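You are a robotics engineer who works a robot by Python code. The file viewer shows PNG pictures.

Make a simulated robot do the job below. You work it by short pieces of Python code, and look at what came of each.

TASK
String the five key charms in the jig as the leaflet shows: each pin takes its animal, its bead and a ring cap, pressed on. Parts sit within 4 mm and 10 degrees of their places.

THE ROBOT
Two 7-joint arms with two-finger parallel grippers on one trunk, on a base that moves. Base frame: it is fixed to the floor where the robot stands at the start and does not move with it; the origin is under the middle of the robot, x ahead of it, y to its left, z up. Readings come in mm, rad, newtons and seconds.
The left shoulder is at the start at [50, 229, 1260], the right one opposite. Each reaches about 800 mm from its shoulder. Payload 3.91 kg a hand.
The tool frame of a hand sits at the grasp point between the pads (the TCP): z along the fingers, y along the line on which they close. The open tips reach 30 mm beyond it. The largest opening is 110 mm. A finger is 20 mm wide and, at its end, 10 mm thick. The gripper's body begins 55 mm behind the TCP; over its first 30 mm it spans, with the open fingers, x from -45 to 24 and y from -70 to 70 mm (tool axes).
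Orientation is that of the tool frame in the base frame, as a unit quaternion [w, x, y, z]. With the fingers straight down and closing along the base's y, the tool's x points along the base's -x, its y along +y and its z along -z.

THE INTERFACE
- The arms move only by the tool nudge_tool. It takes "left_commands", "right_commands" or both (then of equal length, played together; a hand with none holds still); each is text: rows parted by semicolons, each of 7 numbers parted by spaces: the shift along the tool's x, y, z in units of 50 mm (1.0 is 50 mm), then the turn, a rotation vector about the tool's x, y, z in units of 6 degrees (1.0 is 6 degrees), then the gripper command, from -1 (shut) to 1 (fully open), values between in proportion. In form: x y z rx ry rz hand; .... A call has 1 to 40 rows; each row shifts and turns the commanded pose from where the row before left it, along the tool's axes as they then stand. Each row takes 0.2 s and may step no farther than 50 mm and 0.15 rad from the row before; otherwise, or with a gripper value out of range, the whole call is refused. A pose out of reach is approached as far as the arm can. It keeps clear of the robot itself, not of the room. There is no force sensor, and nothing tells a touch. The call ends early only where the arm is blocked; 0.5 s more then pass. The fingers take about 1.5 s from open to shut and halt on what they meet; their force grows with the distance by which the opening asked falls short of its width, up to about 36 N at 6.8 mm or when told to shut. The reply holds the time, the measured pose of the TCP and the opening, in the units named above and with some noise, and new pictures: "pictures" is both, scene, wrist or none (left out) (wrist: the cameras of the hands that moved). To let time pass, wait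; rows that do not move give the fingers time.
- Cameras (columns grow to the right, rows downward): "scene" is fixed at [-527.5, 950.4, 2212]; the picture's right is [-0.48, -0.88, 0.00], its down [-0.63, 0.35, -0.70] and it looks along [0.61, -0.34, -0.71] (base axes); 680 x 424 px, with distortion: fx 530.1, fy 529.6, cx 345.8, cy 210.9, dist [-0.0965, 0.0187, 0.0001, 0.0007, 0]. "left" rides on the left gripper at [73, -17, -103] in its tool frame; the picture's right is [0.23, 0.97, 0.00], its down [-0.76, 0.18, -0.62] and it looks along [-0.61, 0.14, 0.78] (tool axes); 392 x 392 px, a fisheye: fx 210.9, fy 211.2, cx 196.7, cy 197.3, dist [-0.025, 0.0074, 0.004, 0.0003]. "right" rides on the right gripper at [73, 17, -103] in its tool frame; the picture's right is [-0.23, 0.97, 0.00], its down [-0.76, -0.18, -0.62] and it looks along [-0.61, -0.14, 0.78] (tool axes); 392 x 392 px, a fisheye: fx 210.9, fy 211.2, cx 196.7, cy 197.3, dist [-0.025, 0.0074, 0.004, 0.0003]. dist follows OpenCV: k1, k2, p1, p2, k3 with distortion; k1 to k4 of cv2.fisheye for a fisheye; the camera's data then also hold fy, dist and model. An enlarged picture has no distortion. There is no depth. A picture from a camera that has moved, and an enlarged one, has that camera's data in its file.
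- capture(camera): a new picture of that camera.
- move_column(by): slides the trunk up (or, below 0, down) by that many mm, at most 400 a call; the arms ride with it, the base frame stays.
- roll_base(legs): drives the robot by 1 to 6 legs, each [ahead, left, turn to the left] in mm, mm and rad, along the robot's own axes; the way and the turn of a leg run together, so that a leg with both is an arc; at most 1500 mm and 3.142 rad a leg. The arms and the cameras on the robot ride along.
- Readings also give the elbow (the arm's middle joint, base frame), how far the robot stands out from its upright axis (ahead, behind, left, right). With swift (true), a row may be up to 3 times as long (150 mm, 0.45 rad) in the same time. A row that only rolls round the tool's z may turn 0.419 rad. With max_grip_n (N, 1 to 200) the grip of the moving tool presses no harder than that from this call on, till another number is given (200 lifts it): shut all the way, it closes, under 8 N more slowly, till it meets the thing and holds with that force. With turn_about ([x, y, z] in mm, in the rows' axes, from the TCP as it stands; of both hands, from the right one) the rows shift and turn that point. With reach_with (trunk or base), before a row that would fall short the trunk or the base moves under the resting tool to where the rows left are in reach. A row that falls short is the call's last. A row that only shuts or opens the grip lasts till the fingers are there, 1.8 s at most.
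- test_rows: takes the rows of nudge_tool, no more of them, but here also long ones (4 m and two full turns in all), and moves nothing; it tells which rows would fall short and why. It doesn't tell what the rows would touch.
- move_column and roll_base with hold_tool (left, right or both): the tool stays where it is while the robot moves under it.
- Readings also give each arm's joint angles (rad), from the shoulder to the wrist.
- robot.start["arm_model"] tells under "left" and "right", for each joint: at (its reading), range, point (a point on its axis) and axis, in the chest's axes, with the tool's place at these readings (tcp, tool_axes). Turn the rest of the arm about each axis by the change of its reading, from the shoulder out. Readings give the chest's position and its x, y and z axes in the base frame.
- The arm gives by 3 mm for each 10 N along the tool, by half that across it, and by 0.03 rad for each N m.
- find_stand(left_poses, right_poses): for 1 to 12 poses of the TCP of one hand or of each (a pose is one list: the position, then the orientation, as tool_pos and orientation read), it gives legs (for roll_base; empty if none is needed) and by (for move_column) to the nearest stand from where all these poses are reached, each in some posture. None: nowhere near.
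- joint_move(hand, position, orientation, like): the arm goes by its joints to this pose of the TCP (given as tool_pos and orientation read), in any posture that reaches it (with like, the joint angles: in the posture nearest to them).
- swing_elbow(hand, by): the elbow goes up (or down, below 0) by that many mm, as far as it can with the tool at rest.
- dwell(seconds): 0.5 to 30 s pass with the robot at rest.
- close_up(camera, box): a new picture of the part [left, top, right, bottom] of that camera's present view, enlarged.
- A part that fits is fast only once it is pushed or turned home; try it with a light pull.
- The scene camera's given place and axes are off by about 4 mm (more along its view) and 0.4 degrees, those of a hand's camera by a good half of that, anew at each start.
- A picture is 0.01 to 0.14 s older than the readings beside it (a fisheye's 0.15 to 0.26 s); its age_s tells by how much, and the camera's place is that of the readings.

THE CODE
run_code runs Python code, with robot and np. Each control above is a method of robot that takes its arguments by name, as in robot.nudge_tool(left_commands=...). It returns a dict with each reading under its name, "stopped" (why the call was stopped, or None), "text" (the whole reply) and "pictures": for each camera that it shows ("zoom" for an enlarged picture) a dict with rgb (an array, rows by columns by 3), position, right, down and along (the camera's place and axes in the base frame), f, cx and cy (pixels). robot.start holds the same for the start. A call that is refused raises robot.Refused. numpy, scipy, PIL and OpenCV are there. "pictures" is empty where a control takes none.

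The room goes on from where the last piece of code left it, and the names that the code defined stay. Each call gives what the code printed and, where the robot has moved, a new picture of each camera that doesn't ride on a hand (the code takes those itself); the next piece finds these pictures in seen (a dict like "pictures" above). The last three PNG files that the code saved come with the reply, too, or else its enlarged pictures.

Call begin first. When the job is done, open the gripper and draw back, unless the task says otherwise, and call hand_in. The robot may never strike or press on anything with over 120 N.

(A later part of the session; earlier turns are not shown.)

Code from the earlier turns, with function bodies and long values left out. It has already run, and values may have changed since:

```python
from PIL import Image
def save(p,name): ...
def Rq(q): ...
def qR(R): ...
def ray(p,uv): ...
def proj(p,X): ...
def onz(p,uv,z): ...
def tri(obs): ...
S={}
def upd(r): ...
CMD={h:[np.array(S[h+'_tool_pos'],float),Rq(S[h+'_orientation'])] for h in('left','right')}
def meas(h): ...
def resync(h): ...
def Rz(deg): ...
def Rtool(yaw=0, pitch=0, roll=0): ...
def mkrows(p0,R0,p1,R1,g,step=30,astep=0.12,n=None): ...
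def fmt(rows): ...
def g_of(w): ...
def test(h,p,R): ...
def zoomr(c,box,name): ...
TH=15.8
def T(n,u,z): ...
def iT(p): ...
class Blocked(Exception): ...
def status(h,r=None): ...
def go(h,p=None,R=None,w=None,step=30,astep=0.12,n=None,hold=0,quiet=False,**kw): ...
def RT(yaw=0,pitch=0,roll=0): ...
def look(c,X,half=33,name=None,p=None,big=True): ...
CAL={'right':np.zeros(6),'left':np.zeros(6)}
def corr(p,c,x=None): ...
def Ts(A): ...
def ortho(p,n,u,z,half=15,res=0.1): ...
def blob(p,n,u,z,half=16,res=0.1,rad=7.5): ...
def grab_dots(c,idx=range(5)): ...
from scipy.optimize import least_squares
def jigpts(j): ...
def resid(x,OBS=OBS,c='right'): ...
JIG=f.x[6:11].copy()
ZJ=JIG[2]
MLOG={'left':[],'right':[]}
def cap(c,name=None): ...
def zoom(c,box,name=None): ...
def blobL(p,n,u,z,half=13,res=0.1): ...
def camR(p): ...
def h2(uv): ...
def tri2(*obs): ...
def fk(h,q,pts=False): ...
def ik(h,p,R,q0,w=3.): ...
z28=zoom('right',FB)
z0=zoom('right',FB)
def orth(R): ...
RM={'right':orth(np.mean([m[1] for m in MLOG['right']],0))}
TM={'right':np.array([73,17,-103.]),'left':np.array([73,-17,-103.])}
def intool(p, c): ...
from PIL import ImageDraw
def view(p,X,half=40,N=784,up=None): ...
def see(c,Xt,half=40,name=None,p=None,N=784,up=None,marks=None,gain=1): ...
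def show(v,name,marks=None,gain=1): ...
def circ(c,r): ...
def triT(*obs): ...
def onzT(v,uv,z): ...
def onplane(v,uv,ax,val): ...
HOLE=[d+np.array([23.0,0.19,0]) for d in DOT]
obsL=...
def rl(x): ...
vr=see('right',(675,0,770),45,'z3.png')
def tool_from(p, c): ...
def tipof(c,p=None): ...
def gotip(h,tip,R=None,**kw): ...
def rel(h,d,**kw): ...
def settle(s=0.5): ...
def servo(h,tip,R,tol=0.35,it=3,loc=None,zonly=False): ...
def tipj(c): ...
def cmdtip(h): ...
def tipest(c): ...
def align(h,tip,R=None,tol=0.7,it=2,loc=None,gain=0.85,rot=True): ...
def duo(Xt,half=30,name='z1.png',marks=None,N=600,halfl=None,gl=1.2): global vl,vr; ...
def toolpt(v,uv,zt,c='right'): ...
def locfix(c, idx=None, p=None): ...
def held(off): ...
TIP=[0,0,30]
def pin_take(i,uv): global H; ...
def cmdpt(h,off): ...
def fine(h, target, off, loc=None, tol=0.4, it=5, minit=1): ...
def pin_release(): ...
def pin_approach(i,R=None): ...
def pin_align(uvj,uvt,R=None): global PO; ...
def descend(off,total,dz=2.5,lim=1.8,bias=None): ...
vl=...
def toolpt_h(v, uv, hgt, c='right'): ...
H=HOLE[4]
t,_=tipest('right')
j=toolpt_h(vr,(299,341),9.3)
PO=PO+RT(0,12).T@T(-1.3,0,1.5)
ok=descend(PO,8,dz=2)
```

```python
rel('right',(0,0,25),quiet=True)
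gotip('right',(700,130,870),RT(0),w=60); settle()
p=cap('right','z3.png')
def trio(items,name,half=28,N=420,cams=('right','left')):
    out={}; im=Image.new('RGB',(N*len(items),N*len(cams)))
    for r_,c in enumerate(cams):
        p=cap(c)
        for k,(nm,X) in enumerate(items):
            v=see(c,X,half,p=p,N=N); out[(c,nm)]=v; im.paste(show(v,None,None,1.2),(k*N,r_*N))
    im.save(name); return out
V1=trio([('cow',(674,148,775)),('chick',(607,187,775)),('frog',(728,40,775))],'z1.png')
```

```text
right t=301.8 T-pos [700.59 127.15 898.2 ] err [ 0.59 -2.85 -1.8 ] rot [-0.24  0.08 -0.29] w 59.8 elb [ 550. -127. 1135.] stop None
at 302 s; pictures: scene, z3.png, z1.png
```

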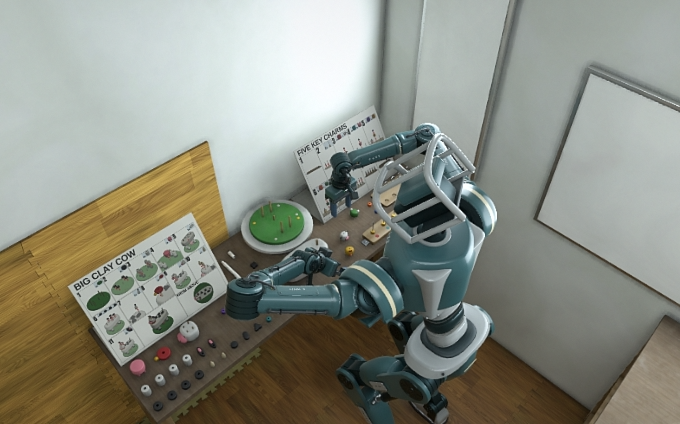

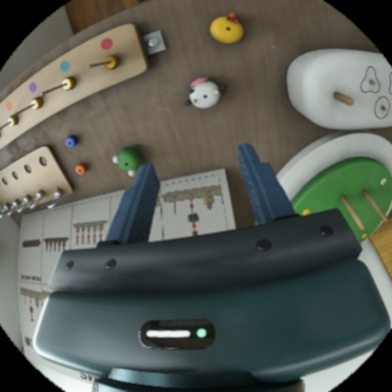

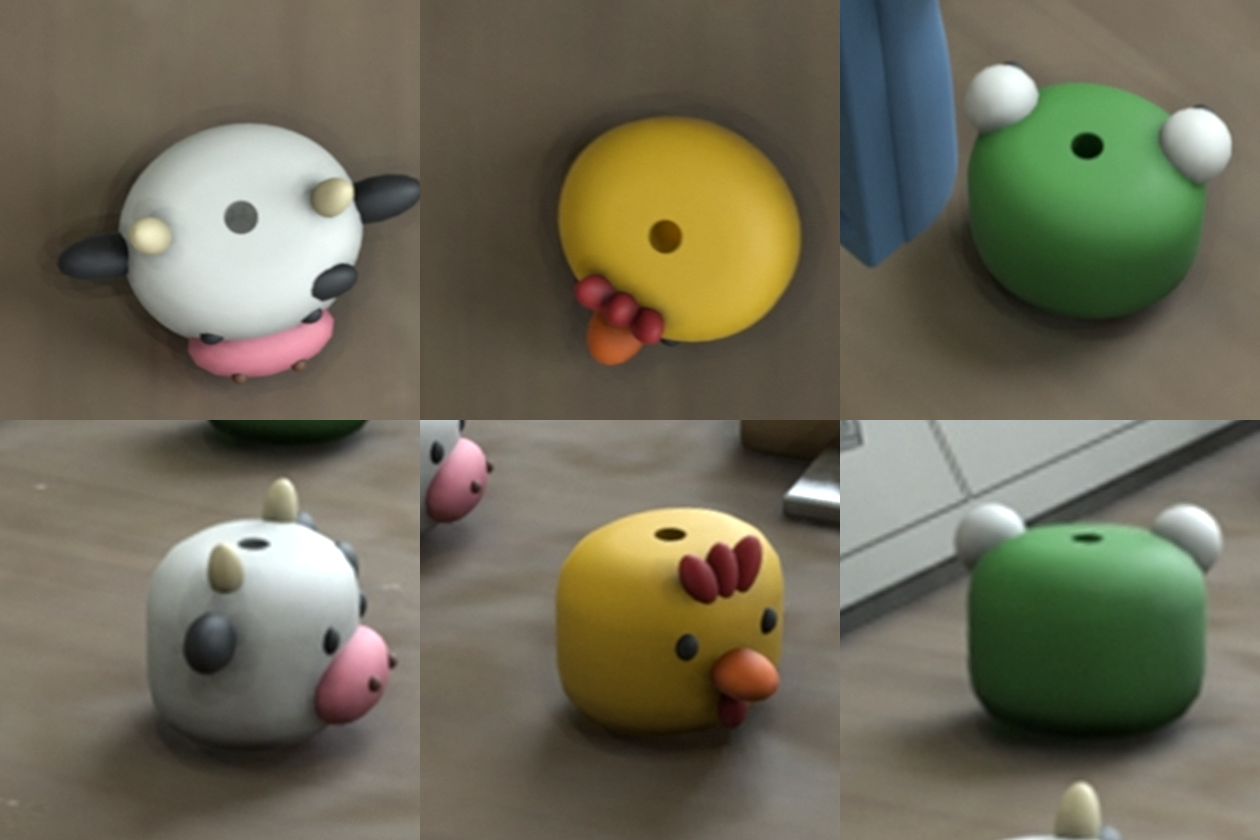

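```python
R_=lambda n:V1[('right',n)]; L_=lambda n:V1[('left',n)]
COW,e=triT((R_('cow'),(241,217)),(L_('cow'),(254,123))); print('cow',COW,e)
CHK,e=triT((R_('chick'),(665-420,236)),(L_('chick'),(671-420,114))); print('chick',CHK,e)
FRG,e=triT((R_('frog'),(1087-840,145)),(L_('frog'),(1088-840,118))); print('frog',FRG,e)
def heading(a,b): d=a-b; return np.degrees(np.arctan2(-d[0],d[1]))   # a = its left-in-picture (+u) feature, b = the other
v=R_('cow')
print('ears',heading(onzT(v,(60,261),778),onzT(v,(420,187),778)),onzT(v,(60,261),778)-COW,'horns',heading(onzT(v,(151,235),789),onzT(v,(335,193),789)),'nostrils',heading(onzT(v,(239,378),769),onzT(v,(300,366),769)))
print('nostril',triT((v,(239,378)),(L_('cow'),(375,265)))[0]-COW,'back',onzT(v,(235,124),778)-COW,'side',onzT(v,(120,230),775)-COW)
print('hole dia',np.linalg.norm(onzT(v,(224,217),COW[2])-onzT(v,(258,217),COW[2])))
e1=triT((R_('frog'),(1001-840,97)),(L_('frog'),(990-840,117)));e2=triT((R_('frog'),(1196-840,143)),(L_('frog'),(1187-840,118))); print(e1,e2,heading(e2[0],e1[0]))
v=R_('chick'); print('comb',heading(onzT(v,(592-420,292),785),onzT(v,(648-420,327),785)))
```

```text
cow [670.21 143.69 786.76] [0.44, 0.44]
chick [604.37 180.14 786.55] [0.43, 0.43]
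frog [725.59  34.84 786.84] [0.5, 0.5]
ears 11.688063077175023 [-3.66 23.85 -8.76] horns 12.961555825469448 nostrils 11.059263937894581
nostril [-18.6    0.27 -16.28] back [14.76  0.89 -8.76] side [  1.03  16.23 -11.76]
hole dia 4.292534250843276
(array([739.79,  36.33, 785.37]), [0.43, 0.43]) (array([716.24,  24.14, 785.48]), [0.46, 0.46]) 117.37357512993918
comb -30.664329597449978
at 302 s; pictures: none, as the robot has not moved
```

```python
def approach(C,R,w,ztip,zsafe=860,zmid=800):
    t=cmdtip('right')
    if t[2]<zsafe: rel('right',(0,0,zsafe-t[2]),quiet=True)
    gotip('right',(C[0],C[1],max(zsafe,t[2])),R,w=w,quiet=True)
    gotip('right',(C[0],C[1],zmid),R,step=10,quiet=True); align('right',(C[0],C[1],zmid),R,it=1)
    rel('right',(0,0,ztip-zmid),step=5,quiet=True); fine('right',(C[0],C[1],ztip),TIP,loc=tipest,tol=0.8,it=2,minit=0)
yc=11.8; fw=-np.array([np.cos(np.radians(yc)),np.sin(np.radians(yc)),0])
test('right',T(668,143,800),RT(-90+yc))
approach(COW+2.2*fw,RT(-90+yc),50,765.5)
duo(COW-[0,0,10],35,'z1.png',marks=[COW]);
```

```text
every row is in reach
align 1 tip [668.86 141.94 800.51] err [ 0.8  -1.29  0.51] rot [ 0.09 -0.17  0.05] elb [ 558. -122. 1117.]
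fine 0 at [668.6  142.83 765.91] err [ 0.54 -0.41  0.41] bias sd [0. 0. 0.] cmd+bias err [ 0.54 -0.41  0.41]
at 310 s; pictures: scene, z1.png
```

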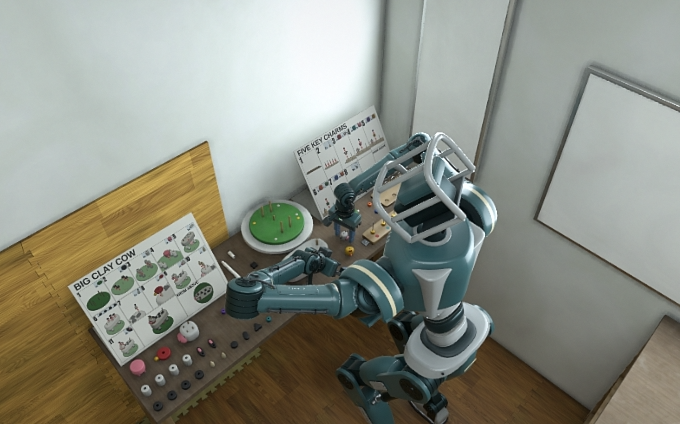

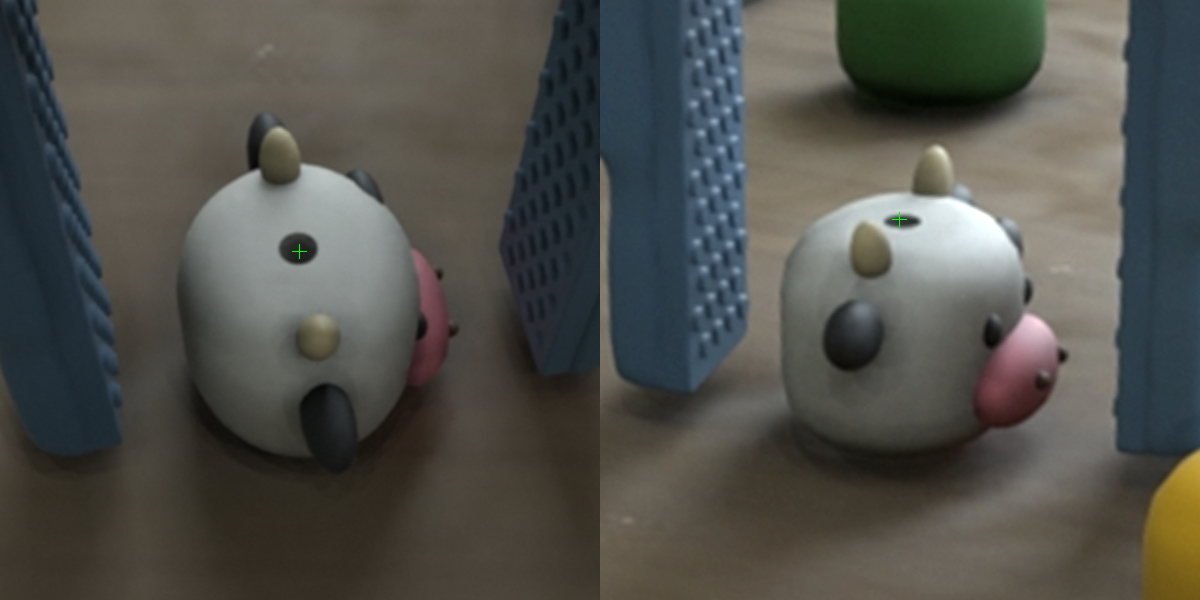

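```python
print(toolpt_h(vr,(298,248),21))
go('right',w=0,max_grip_n=14,quiet=True); settle(); print('w',S['right_gripper_width'])
rel('right',(0,0,10),step=3,quiet=True); settle(); print('w',S['right_gripper_width'])
duo(COW,30,'z1.png');
```

```text
[0.11 2.82 9.01]
w 31.1
w 31.1
at 314 s; pictures: scene, z1.png
```

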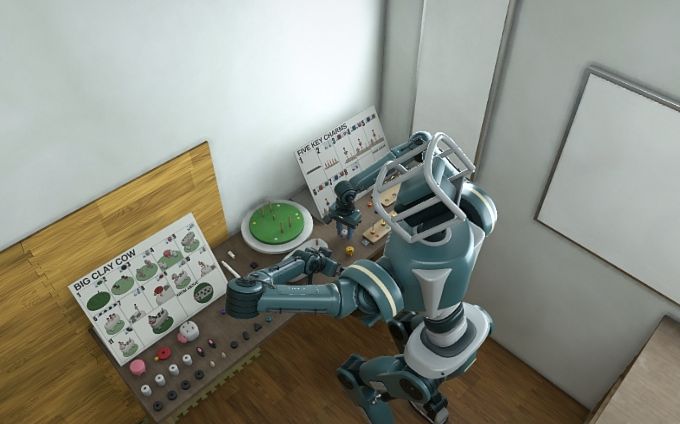

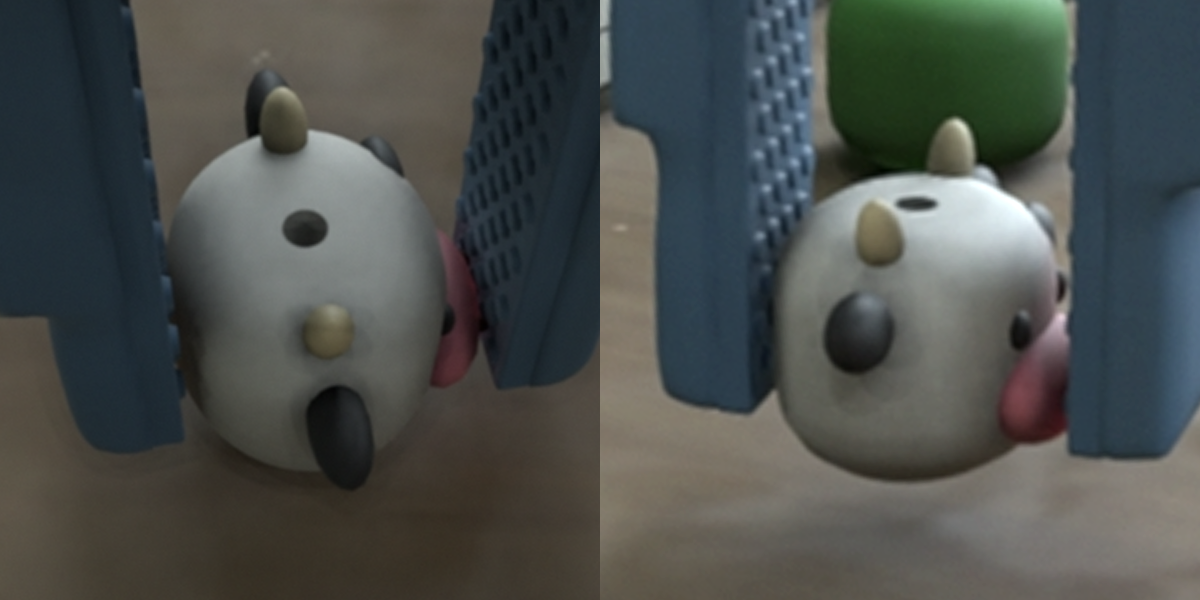

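```python
print(toolpt_h(vr,(305,228),21))
JY=JIG[3]
ZTIP=ZJ+57
def shift(v,x):
    v=dict(v); v['position']=v['position']+T(*x)
    if 'src' in v: v['src']=shift(v['src'],x)
    return v
def duoj(Xt,half=30,name='z1.png',marks=None,N=600,gl=1.2,Xl=None,halfl=None,idx=None):
    global vr,vl
    x,n,p=locfix('right',idx); print('fix',x,n)
    vr=shift(see('right',np.array(Xt)-x,half,N=N,p=p),x); vl=see('left',Xt if Xl is None else Xl,halfl or half,N=N)
    im=Image.new('RGB',(2*N,N)); im.paste(show(vr,None,marks,1.2),(0,0)); im.paste(show(vl,None,marks,gl),(N,0)); im.save(name)
H=HOLE[0]
rel('right',(0,0,110),step=15,quiet=True)
gotip('right',(H[0]-2.5,H[1],885),RT(-90+JY),step=15); settle()
cap('right','z2.png')
duoj((H[0],H[1],860),55,marks=[(H[0],H[1],ZTIP)],idx=range(5))
```

```text
[0.22 2.31 9.01]
right t=318.3 T-pos [603.13  56.72 916.1 ] err [ 0.44 -3.08  1.1 ] rot [-0.34  0.11 -0.43] w 31.1 elb [ 486. -212. 1160.] stop None
fix [ 0.07  0.05 -0.03] 1
at 319 s; pictures: scene, z2.png, z1.png
```

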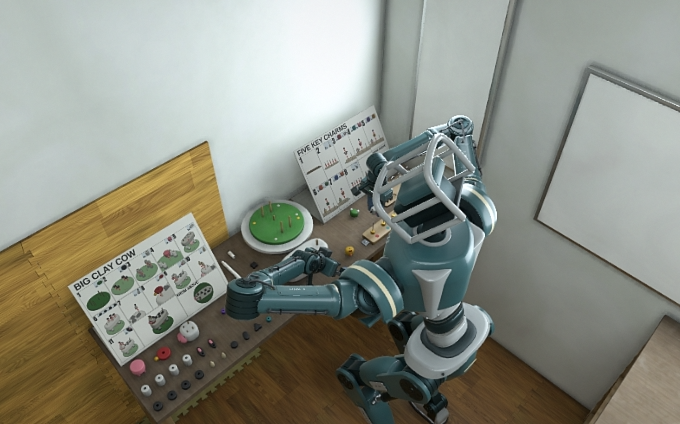

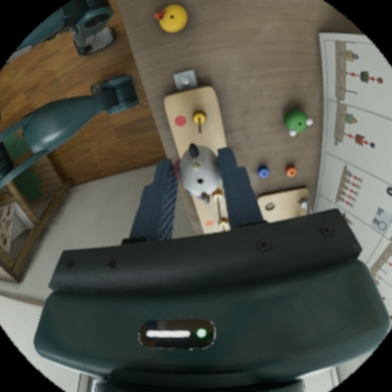

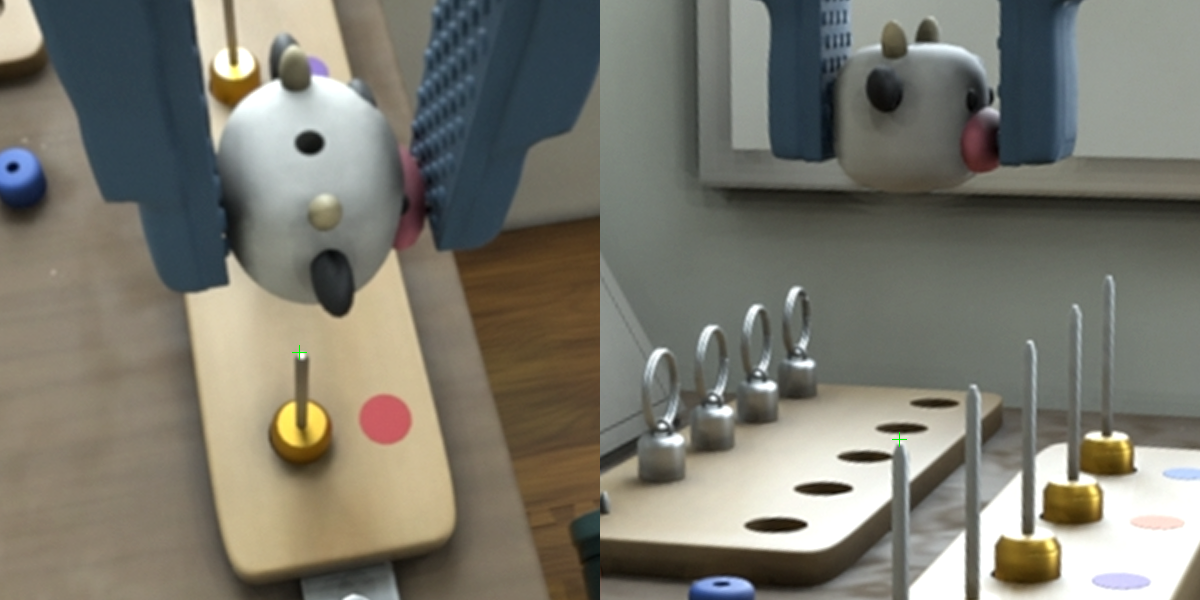

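```python
PT=onzT(vr,(302,357),ZTIP); print('tip',PT,'hole',H,'jun',onzT(vr,(301,425),ZJ+10))
top=toolpt_h(vr,(310,142),21); print(top)
PO=top+[0,0,26.5]
def held(off,idx=None):
    def loc(c):
        x,n,p=locfix(c,idx); tp,tR=tool_from(p,c)
        if n<1: print('no dots')
        return iT(tp+tR@np.array(off))+x,tR
    return loc
RP=RT(-90+JY)
rel('right',(0,0,-35),step=7,quiet=True)
align('right',PT+[0,0,10],RP,loc=held(PO),tol=0.5,it=1)
rel('right',(0,0,-7),step=3,quiet=True)
fine('right',PT+[0,0,3],PO,it=4,minit=2)
duoj(PT+[0,0,-10],45,marks=[PT,H+[0,0,10]],Xl=PT+[0,0,12],halfl=24)
```

```text
tip [604.83  60.82 833.73] hole [605.19  59.8  776.73] jun [604.96  60.74 786.73]
[0.27 2.19 8.99]
align 1 tip [604.74  60.74 843.59] err [-0.1  -0.07 -0.13] rot [-0.24  0.05 -0.31] elb [ 501. -211. 1141.]
fine 4 at [604.95  60.39 836.9 ] err [ 0.11 -0.43  0.17] bias sd [0.23 0.3  0.87] cmd+bias err [ 0.02 -0.09  0.03]
fix [-0.93  0.55 -0.03] 1
at 327 s; pictures: scene, z1.png
```

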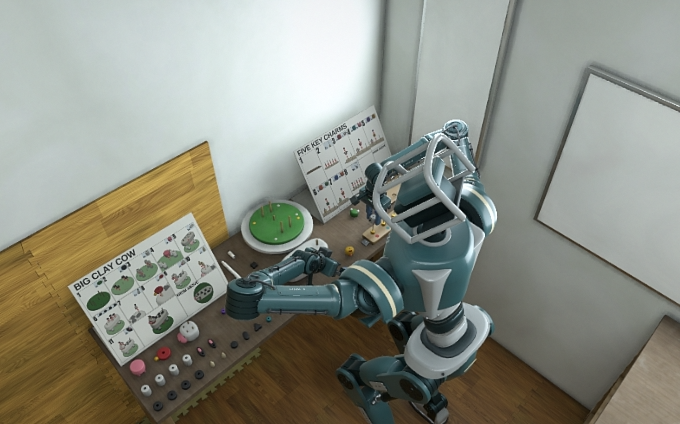

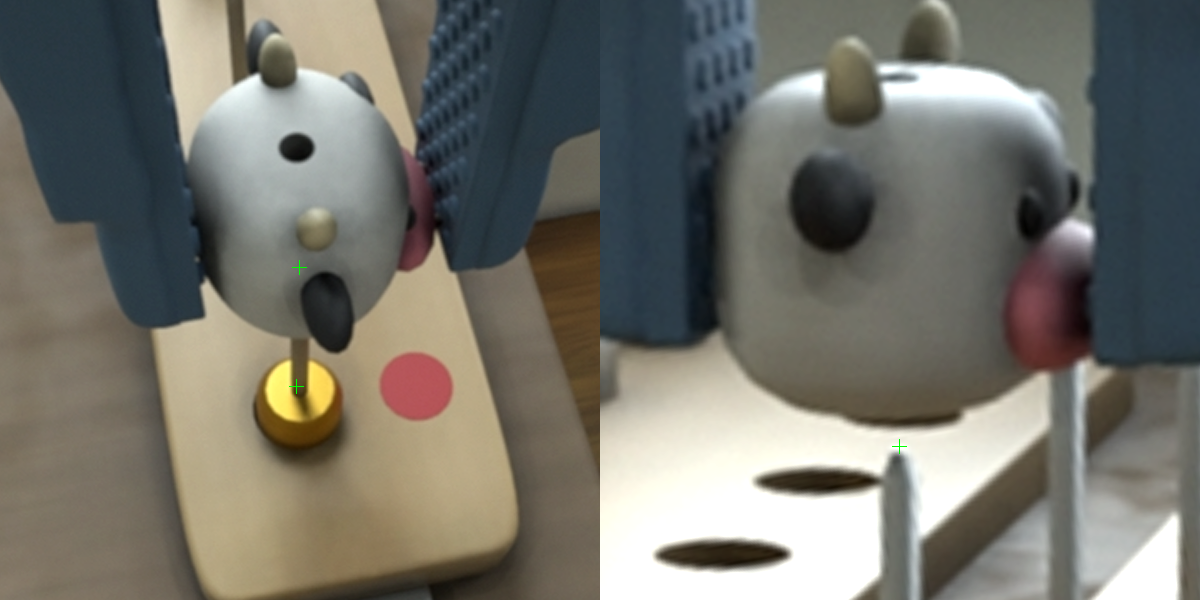

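```python
rel('right',(-0.2,0,0),quiet=True); settle()
ok=descend(PO,10,dz=2,lim=2.2)
duoj(PT+[0,0,-10],45,marks=[PT,H+[0,0,10]],Xl=PT+[0,0,0],halfl=26)
```

```text
at [604.93  60.39 836.08] lag [0.   0.05 1.26]
  at [604.32  61.54 834.99] lag [-0.61  1.2   2.17]
  at [604.23  59.65 830.01] lag [-0.71 -0.69 -0.81]
  at [604.53  60.47 828.99] lag [-0.41  0.13  0.17]
  at [604.58  60.5  827.26] lag [-0.35  0.16  0.44]
fix [-0.97 -0.27  0.3 ] 1
at 333 s; pictures: scene, z1.png
```

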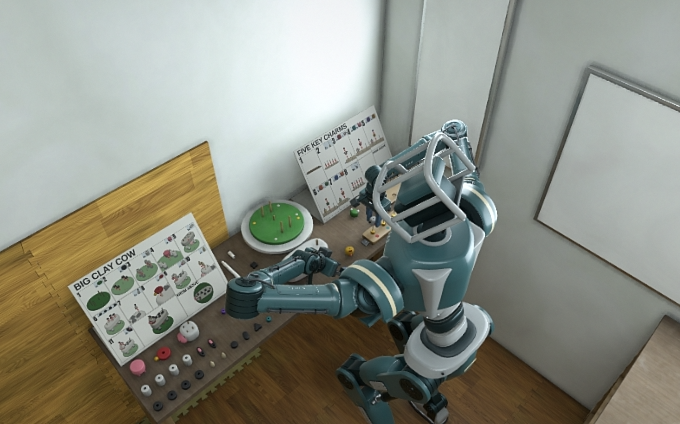

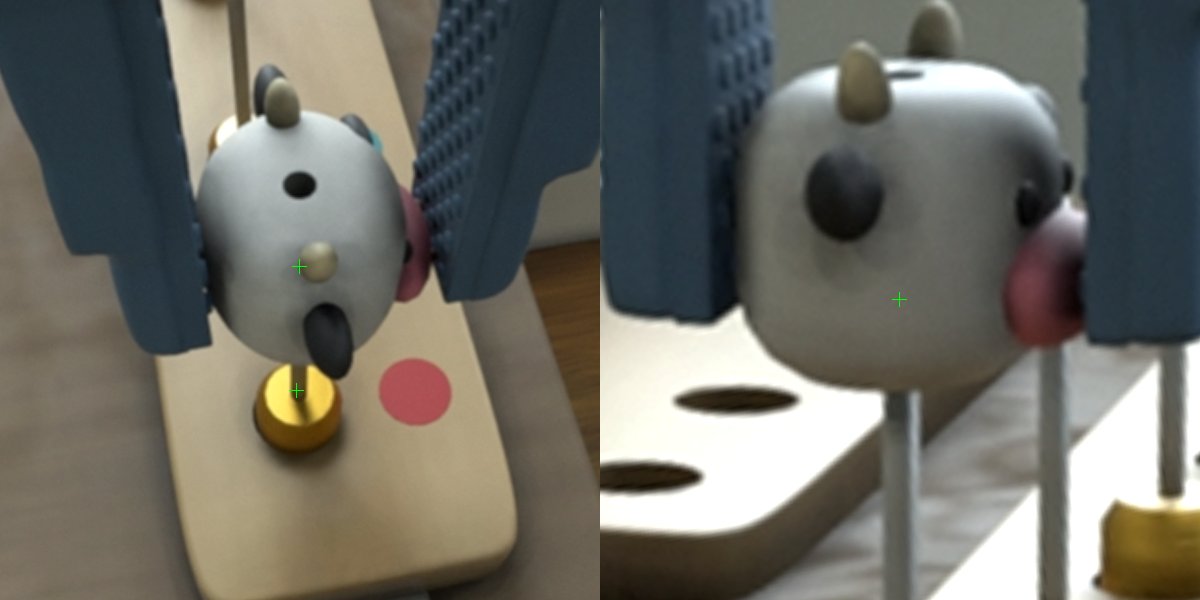

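```python
def slide(off,ztarget,xy=None,dz=5,lim=3):
    # lower to ztarget, keeping the held point on the vertical through xy
    loc=held(off); B=[]
    t,_=loc('right'); b0=t-cmdpt('right',off)
    while True:
        c=cmdpt('right',off); rem=c[2]+b0[2]-ztarget
        if rem<0.05: return True
        rel('right',(0,0,-min(dz,rem)),step=2,quiet=True); settle(); t,R=loc('right'); lag=t-cmdpt('right',off)-b0
        print('  at',t,'lag',lag)
        if lag[2]>lim: print('  resisting'); return False
slide(PO,ZJ+10-1.5)
duoj(H+[0,0,25],35,marks=[PT,H+[0,0,10]])
```

```text
at [604.11  61.1  821.84] lag [-0.47  0.61 -0.42]
  at [604.11  60.92 817.67] lag [-0.47  0.42  0.4 ]
  at [605.14  60.73 812.47] lag [0.56 0.23 0.21]
  at [605.1   60.57 805.86] lag [ 0.52  0.07 -1.4 ]
  at [604.02  60.09 801.98] lag [-0.57 -0.4  -0.28]
  at [604.26  61.14 797.94] lag [-0.32  0.65  0.68]
  at [604.74  60.86 792.46] lag [0.15 0.36 0.2 ]
  at [604.49  61.34 787.17] lag [-0.1   0.84 -0.09]
  at [604.8   60.41 786.62] lag [ 0.22 -0.09  1.4 ]
fix [ 0.16 -0.36  0.28] 1
at 346 s; pictures: scene, z1.png
```

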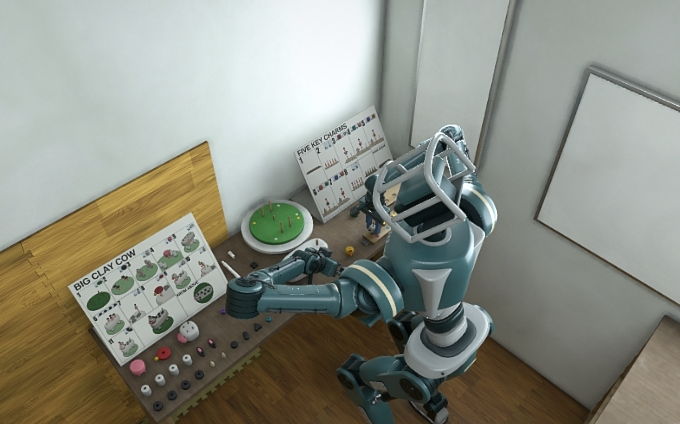

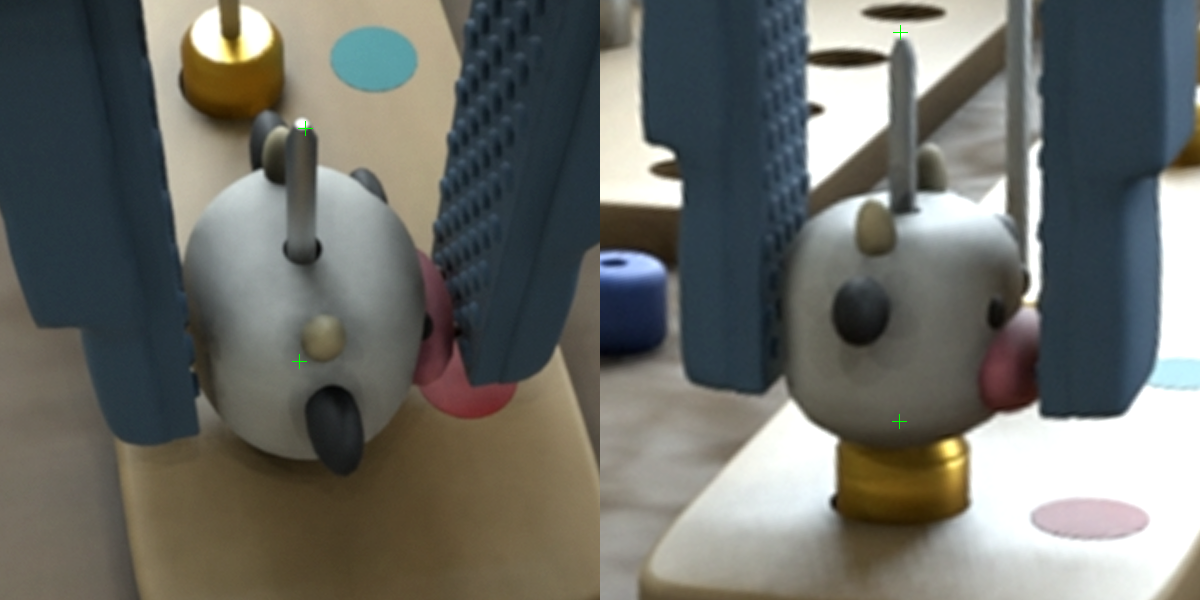

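```python
def release(w,up=75):
    go('right',w=w,quiet=True); settle()
    rel('right',(0,0,30),step=5,quiet=True); rel('right',(0,0,up-30),step=12,quiet=True); settle()
rel('right',(0,0,0.8),quiet=True)
release(46,90)
def topview(X,name='z1.png',half=28,z=None):
    p=cap('right'); x,n,p=locfix('right',p=p)
    zp=shift(look('right',T(*(np.array(X)-x)),36,p=p),x)
    im,k=ortho(zp,X[0],X[1],X[2],half,0.1)
    im=Image.fromarray(im); dr=ImageDraw.Draw(im); dr.line([0,k,2*k,k],fill=(0,255,0)); dr.line([k,0,k,2*k],fill=(0,255,0))
    if name: im.save(name)
    return im
gotip('right',(H[0]+65,H[1]-17,885),RT(0),quiet=True); settle()
topview(H+[0,0,28]);
```

```text
at 355 s; pictures: scene, z1.png
```

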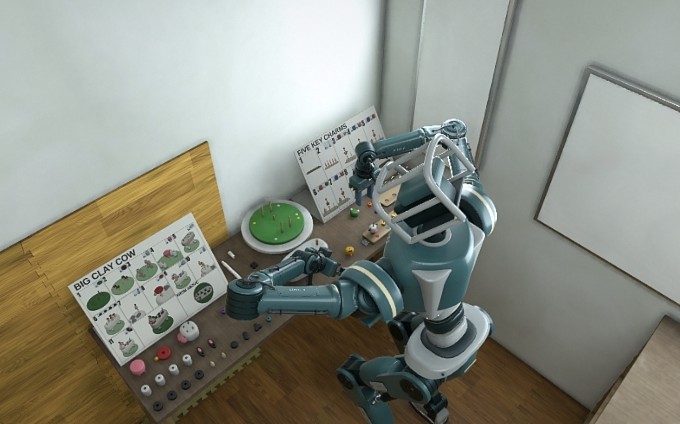

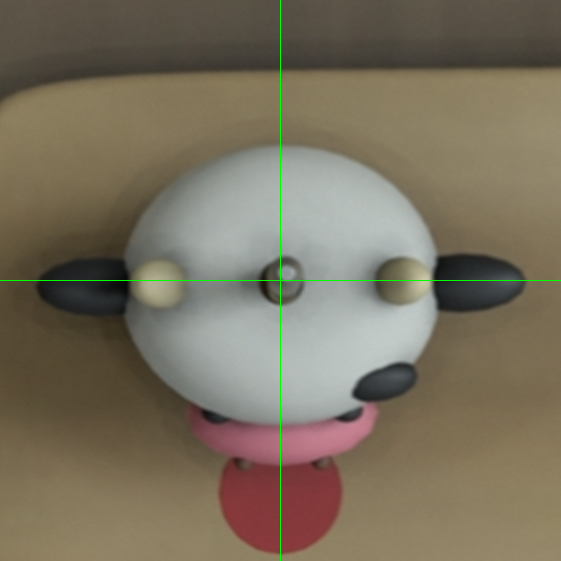

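```python
gotip('right',(640,-60,890),RT(0),quiet=True)
RM['left']=RM['right']*np.array([[-1,1,1],[1,-1,-1],[-1,1,1]]); print(RM['left'], orth(np.mean([m[1] for m in MLOG['left']],0)), np.mean([m[0] for m in MLOG['left']],0),len(MLOG['left']))
settle(); za=zoom('left',[85,115,150,180]); zb=zoom('left',[245,150,310,215])
go('left',w=28,quiet=True); settle(); zc=zoom('left',[145,125,245,225]); wl=S['left_gripper_width']
im=Image.new('RGB',(1200,600)); im.paste(Image.fromarray(za['rgb']).resize((600,600),Image.BICUBIC),(0,0)); im.paste(Image.fromarray(zb['rgb']).resize((600,600),Image.BICUBIC),(600,0)); im.point(lambda v:min(255,v*1.6)).save('z1.png')
Image.fromarray(zc['rgb']).resize((784,784),Image.BICUBIC).point(lambda v:min(255,v*1.6)).save('z2.png'); print(wl)
```

```text
[[ 0.23 -0.76 -0.61]
 [ 0.97  0.18  0.14]
 [-0.   -0.62  0.78]] [[ 0.23 -0.76 -0.61]
 [ 0.97  0.18  0.14]
 [-0.   -0.62  0.78]] [  72.09  -16.04 -102.18] 41
28.5
at 358 s; pictures: scene, z1.png, z2.png
```

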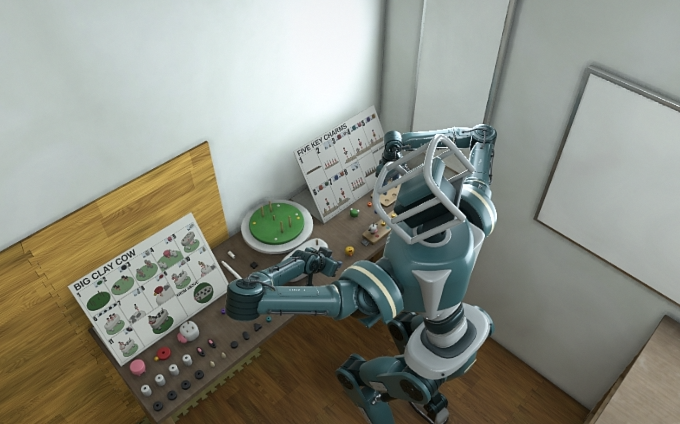

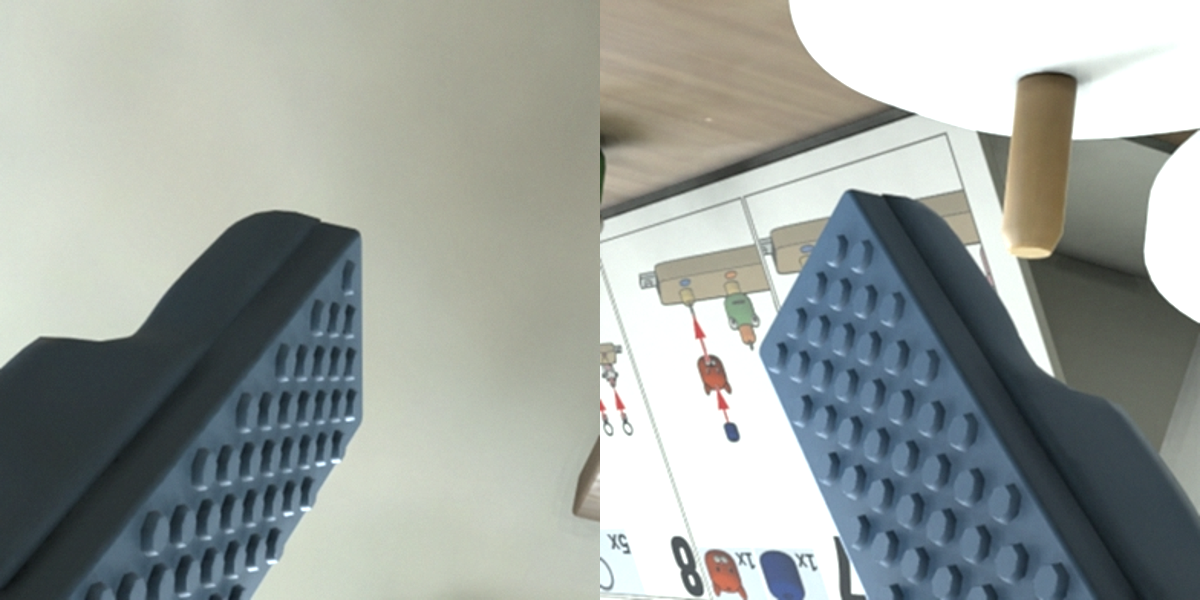

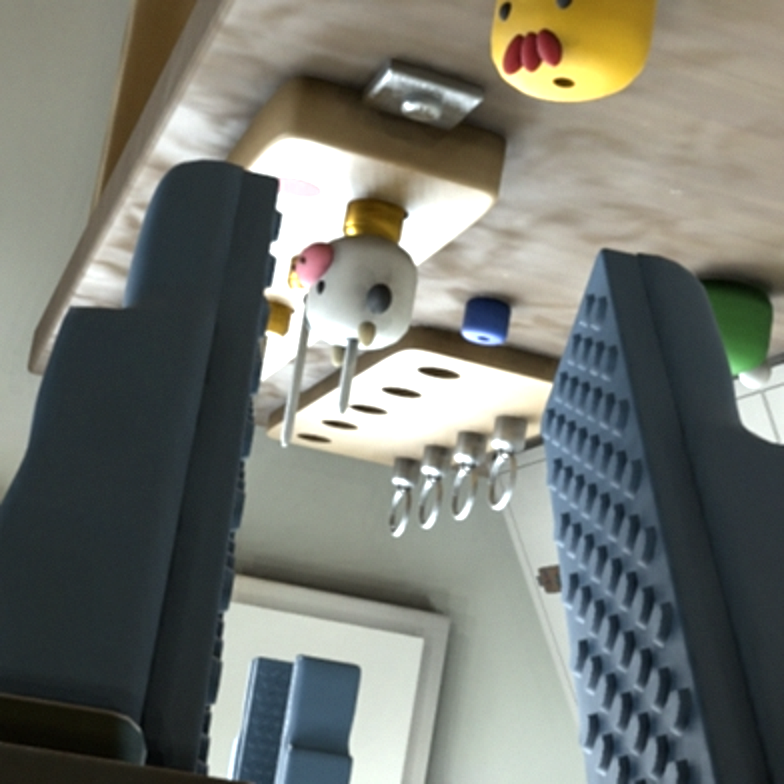

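```python
def hs(uv,s): return ((uv[0]+.5)*392/s-.5,(uv[1]+.5)*392/s-.5)
for z_,uvs in [(z28,[(191,323),(247,488),(503,253)]),(z0,[(341,288)])]:
    for uv in uvs: print(onz(intool(z_,'right'),h2(uv),30))
FO=[(za,hs((360,232),600),(9.8,-56.2,30)),(za,hs((362,420),600),(-9.8,-56.2,30)),(zb,hs((248,190),600),(9.8,56.2,30)),(zb,hs((160,351),600),(-9.8,56.2,30)),
    (zc,h2((279,179)),(9.8,-15.4,30)),(zc,h2((603,249)),(9.8,15.4,30)),(zc,h2((541,420)),(-9.8,15.4,30))]
TM['left']=np.array([73.9,-17.5,-102.5])
old=CAL['left'].copy()
def rl2(x):
    CAL['left']=x[:6]; out=[]
    for z,uv,X in FO:
        o,d=ray(intool(z,'left'),uv); v=np.array(X)-o; out+=list((v-d*(v@d))/0.2)
    for z,uv,X in obsL:
        q=corr(z['raw'],'left',x[:6]); o,d=ray(q,uv); v=T(*X)-o-x[6:9]; out+=list((v-d*(v@d))/0.2)
    return np.r_[out,x[:3]/2.5,x[3:6]/.3,x[6:9]/1.0]
fl=least_squares(rl2,np.zeros(9)); CAL['left']=fl.x[:6].copy(); print(old,fl.x,fl.fun[:21]*.2,fl.fun[21:51].std()*.2)
for yaw,pitch in [(-90,20),(-90,30),(-90,40),(-60,30),(-120,30)]:
    for nm,X in [('drop',(680,170,768)),('red',(674,600,768)),('purple',(717,655,768)),('teal',(590,570,768))]:
        R=RT(yaw,pitch); print(yaw,pitch,nm,end=': '); 
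        r=robot.test_rows(left_commands=fmt(mkrows(*CMD['left'],T(*X)-R@[0,0,30],R,0,45,0.14))); print(r['text'][:170])
```

```text
[  9.6  -14.88  30.  ]
[ -9.75 -14.75  30.  ]
[10.09 15.18 30.  ]
[ 9.97 -0.17 30.  ]
[-4.94  0.4   1.59 -0.09  0.31  0.03] [-1.56  1.5   4.07 -0.09  0.23 -0.07 -2.71 -1.13 -0.97] [ 0.17  0.06  0.09 -0.18  0.02 -0.1   0.07 -0.15  0.12 -0.24 -0.26  0.    0.12 -0.23  0.06  0.09  0.22 -0.01 -0.08  0.44 -0.16] 0.09965557502506123
-90 20 drop: left hand would fall short: row 3, 4, 5, 6 (row 3: joint 1, 2 at its end (1 is at the shoulder); short by 21.0 mm and 0.035 rad; another posture of the arm reaches the la
-90 20 red: every row is in reach
-90 20 purple: every row is in reach
-90 20 teal: every row is in reach
-90 30 drop: left hand would fall short: row 3, 4, 5, 6 (row 3: joint 1, 2 at its end (1 is at the shoulder); short by 16.0 mm and 0.017 rad; another posture of the arm reaches the la
-90 30 red: every row is in reach
-90 30 purple: left hand would fall short: row 9 (row 9: joint 1, 5 at its end (1 is at the shoulder); short by 43.0 mm and 0.035 rad; another posture of the arm reaches the last pose; 
-90 30 teal: every row is in reach
-90 40 drop: left hand would fall short: row 3, 4, 5, 6 (row 3: joint 1, 2 at its end (1 is at the shoulder); short by 13.0 mm and 0.017 rad; another posture of the arm reaches the la
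-90 40 red: left hand would fall short: row 8 (row 8: joint 1, 5 at its end (1 is at the shoulder); short by 26.0 mm and 0.017 rad; another posture of the arm reaches the last pose; 
-90 40 purple: left hand would fall short: row 8, 9 (row 8: joint 1, 5 at its end (1 is at the shoulder); short by 43.0 mm and 0.017 rad; another posture of the arm reaches the last pos
-90 40 teal: every row is in reach
-60 30 drop: left hand would fall short: row 3, 4, 5 (row 3: joint 1, 2 at its end (1 is at the shoulder); short by 39.0 mm and 0.07 rad; another posture of the arm reaches the last p
-60 30 red: every row is in reach
-60 30 purple: every row is in reach
-60 30 teal: every row is in reach
-120 30 drop: left hand would fall short: row 3, 4, 5, 6 (row 3: joint 1, 2 at its end (1 is at the shoulder); short by 24.0 mm and 0.07 rad; another posture of the arm reaches the las
-120 30 red: left hand would fall short: row 8 (row 8: joint 1, 5 at its end (1 is at the shoulder); short by 20.0 mm and 0.035 rad; another posture of the arm reaches the last pose; 
-120 30 purple: left hand would fall short: row 8, 9 (row 8: joint 1, 5 at its end (1 is at the shoulder); short by 40.0 mm and 0.07 rad; another posture of the arm reaches the last pose
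-120 30 teal: every row is in reach
at 358 s; pictures: scene
```

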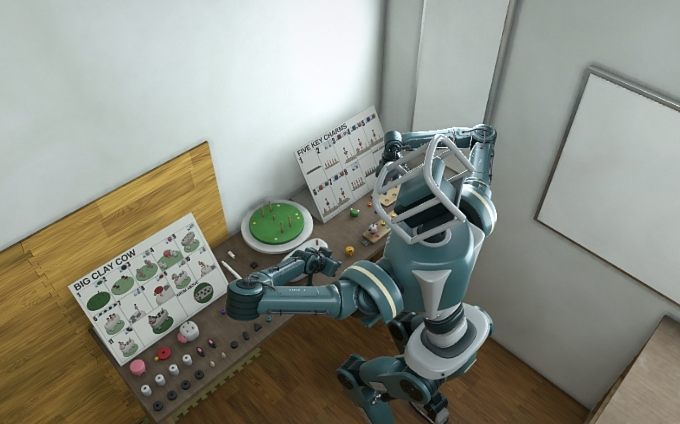

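```python
go('left',w=110,quiet=True)
def roll_to(u,n=225.):
    for k in range(2):
        x,y,hd=S['robot x, y, heading']; d=T(n,u,0)[:2]-[x,y]
        leg=[np.cos(hd)*d[0]+np.sin(hd)*d[1],-np.sin(hd)*d[0]+np.cos(hd)*d[1],np.radians(TH)-hd]
        if np.hypot(*d)<6 and abs(leg[2])<0.015: break
        if abs(leg[2])<0.008: leg[2]=0
        upd(robot.roll_base(legs=[[float(a) for a in leg]])); 
        x,y,hd=S['robot x, y, heading']; print('base',iT([x,y,0])[:2],np.degrees(hd),S['stopped'])
        if S['stopped']: break
    settle(); resync('left'); resync('right')
    if S['stopped']: raise Blocked(S['stopped'])
gotip('right',(610,100,900),RT(0),w=34)
roll_to(700)
gotip('right',(690,590,880),RT(0)); settle(); p=cap('right','z1.png')
```

```text
right t=361.4 T-pos [610.56  99.52 929.1 ] err [ 0.56 -0.48 -0.9 ] rot [-0.5   0.28 -0.63] w 34.8 elb [ 516. -178. 1156.] stop None
base [221.49 710.75] 15.641747807071475 None
base [227.09 701.89] 15.813635145610723 None
right t=368.5 T-pos [690.41 591.77 908.3 ] err [ 0.41  1.77 -1.7 ] rot [ 0.07  0.36 -0.06] w 34.8 elb [ 545.  329. 1141.] stop None
at 369 s; pictures: scene, z1.png
```

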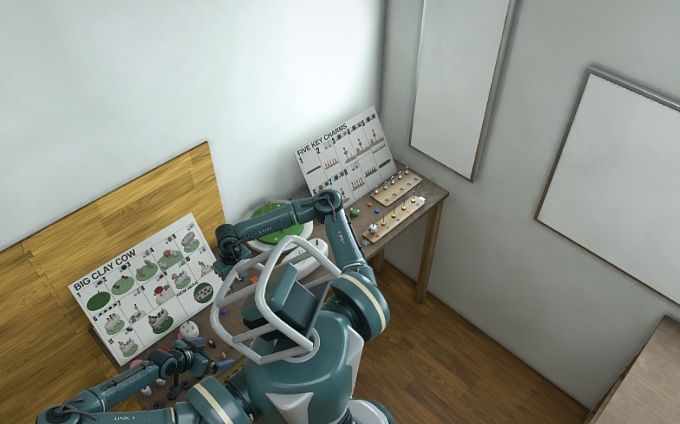

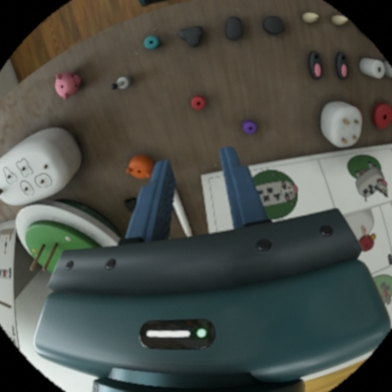

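```python
FAR={nm:onzT(p,uv,z) for nm,uv,z in [('red',(198,103),770),('teal',(152,43),770),('purple',(250,128),770),('pig',(68,85),778),('fox',(141,168),778)]}
print(FAR)
V2=trio([(k,FAR[k]) for k in('red','teal','purple')],'z1.png',half=16,N=320)
V2.update(trio([(k,FAR[k]) for k in('pig','fox')],'z2.png',half=28,N=420))
```

```text
{'red': array([669.77, 598.83, 770.  ]), 'teal': array([587.46, 567.19, 770.  ]), 'purple': array([712.3 , 654.03, 770.  ]), 'pig': array([595.51, 456.77, 778.  ]), 'fox': array([732.45, 508.57, 778.  ])}
at 369 s; pictures: z1.png, z2.png
```

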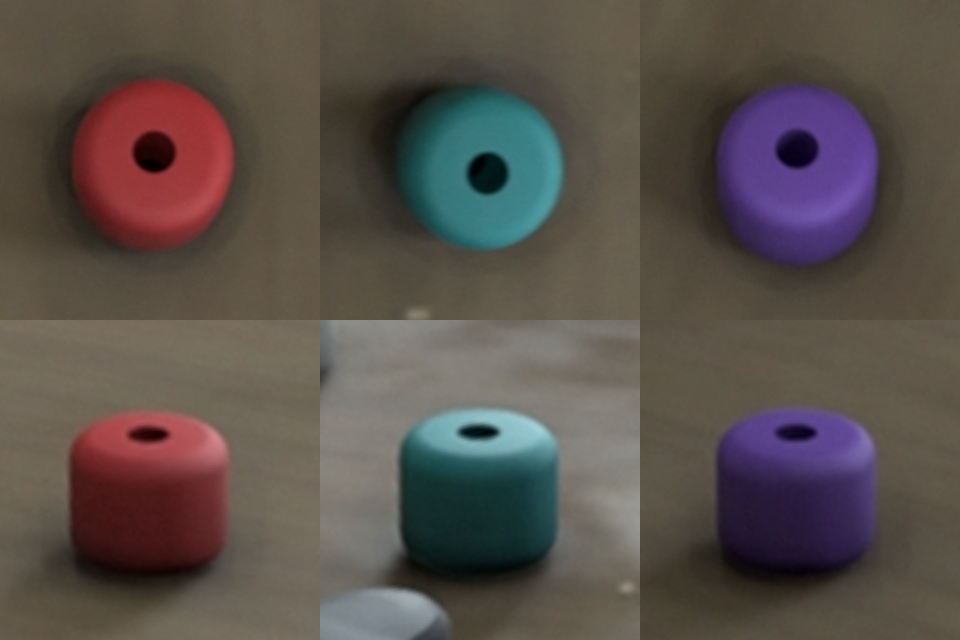

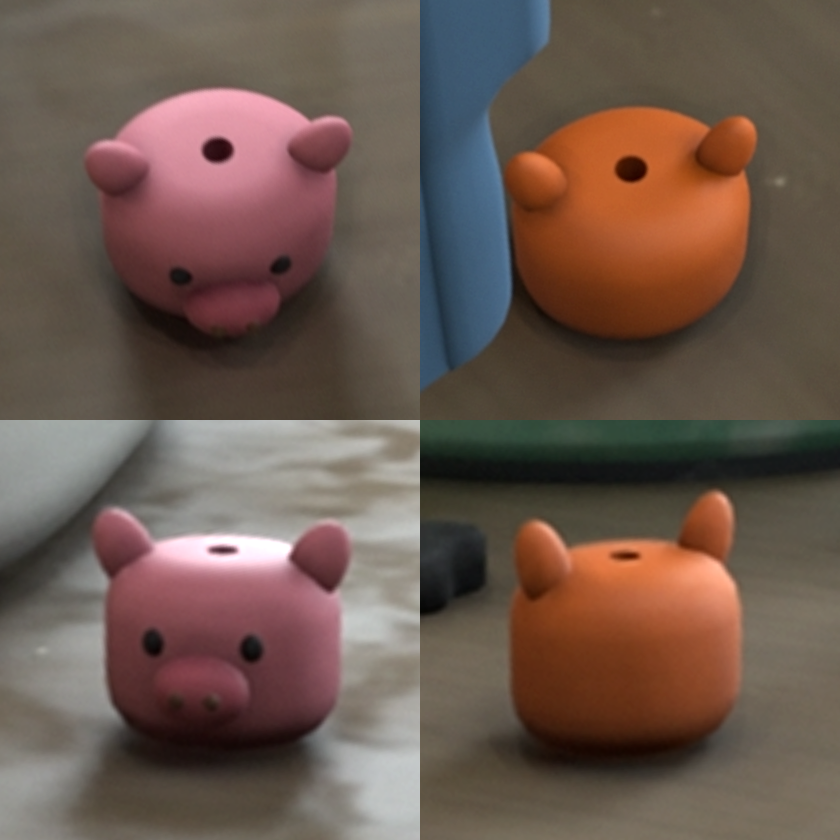

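```python
R_=lambda n:V2[('right',n)]; L_=lambda n:V2[('left',n)]
for nm,a,b in [('red',(154,152),(148,114)),('teal',(487-320,173),(479-320,112)),('purple',(797-640,149),(796-640,113)),('pig',(218,150),(223,130)),('fox',(631-420,169),(626-420,135))]:
    FAR[nm],e=triT((R_(nm),a),(L_(nm),b)); print(nm,FAR[nm],e)
e1=triT((R_('pig'),(114,165)),(L_('pig'),(122,120)));e2=triT((R_('pig'),(323,143)),(L_('pig'),(324,135))); print(e1,e2,heading(e1[0],e2[0]))
e1=triT((R_('fox'),(537-420,180)),(L_('fox'),(542-420,140)));e2=triT((R_('fox'),(728-420,146)),(L_('fox'),(709-420,108))); print(e1,e2,heading(e2[0],e1[0]))
approach(FAR['red'],RT(-90),32,764,zmid=790)
duo(FAR['red']-[0,0,4],22,'z1.png',marks=[FAR['red']],N=450);
```

```text
red [669.93 599.79 775.11] [0.56, 0.56]
teal [587.09 567.48 775.35] [0.34, 0.34]
purple [711.9  654.14 774.9 ] [0.65, 0.65]
pig [594.11 454.63 788.5 ] [0.01, 0.01]
fox [732.35 508.88 788.29] [0.41, 0.41]
(array([607.71, 455.68, 789.4 ]), [0.07, 0.07]) (array([580.4 , 455.63, 788.83]), [0.08, 0.08]) -89.89266947531479
(array([738.66, 519.61, 789.3 ]), [0.63, 0.63]) (array([725.8 , 497.97, 790.29]), [0.37, 0.37]) 149.26932148947807
align 1 tip [668.5  599.95 788.82] err [-1.42  0.15 -1.18] rot [ 0.02  0.04 -0.07] elb [ 558.  340. 1121.]
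fine 2 at [671.18 599.76 763.52] err [ 1.25 -0.03 -0.48] bias sd [0.86 0.16 0.25] cmd+bias err [ 0.42 -0.01 -0.16]
at 380 s; pictures: scene, z1.png
```

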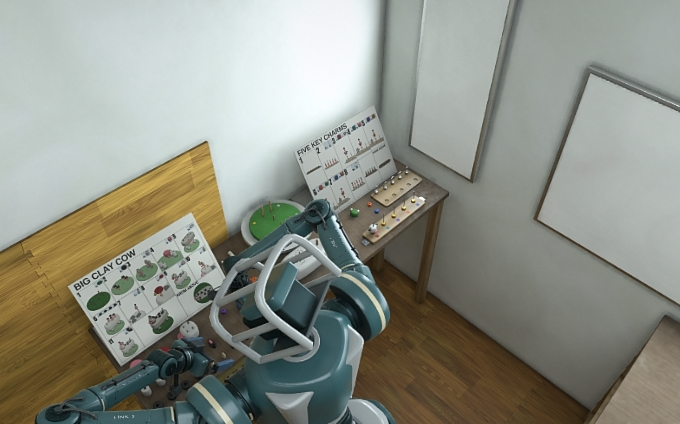

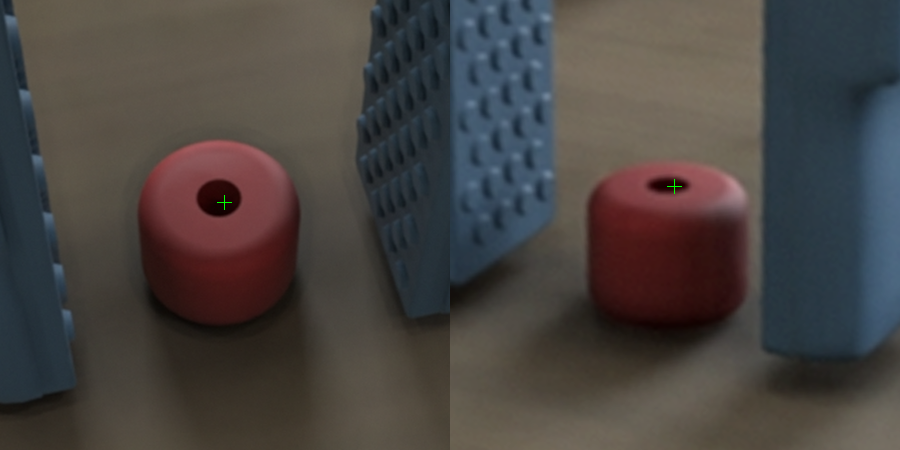

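```python
j=toolpt_h(vr,(219,198),10.5); print(j)
go('right',CMD['right'][0]+CMD['right'][1]@np.array([0,j[1]*0.9,0])+[0,0,0.7],quiet=True)
go('right',w=0,max_grip_n=12,quiet=True); settle(); print('w',S['right_gripper_width'])
rel('right',(0,0,12),step=4,quiet=True); settle(); print('w',S['right_gripper_width'])
duo(FAR['red']+[0,0,8],18,'z1.png',N=450)
assert 13<S['right_gripper_width']<17
def carry_home():
    t=cmdtip('right'); rel('right',(0,0,900-t[2]),step=15,quiet=True)
    x,y,hd=S['robot x, y, heading']; ub=iT([x,y,0])[1]
    gotip('right',(610,ub-150,900),RT(-90),step=20,quiet=True)
    roll_to(231); print('w',S['right_gripper_width'])
carry_home()
```

```text
[-1.53 -0.05 19.5 ]
w 15.5
w 15.5
base [222.7  230.58] 16.100114043176134 None
w 15.5
at 392 s; pictures: scene, z1.png
```

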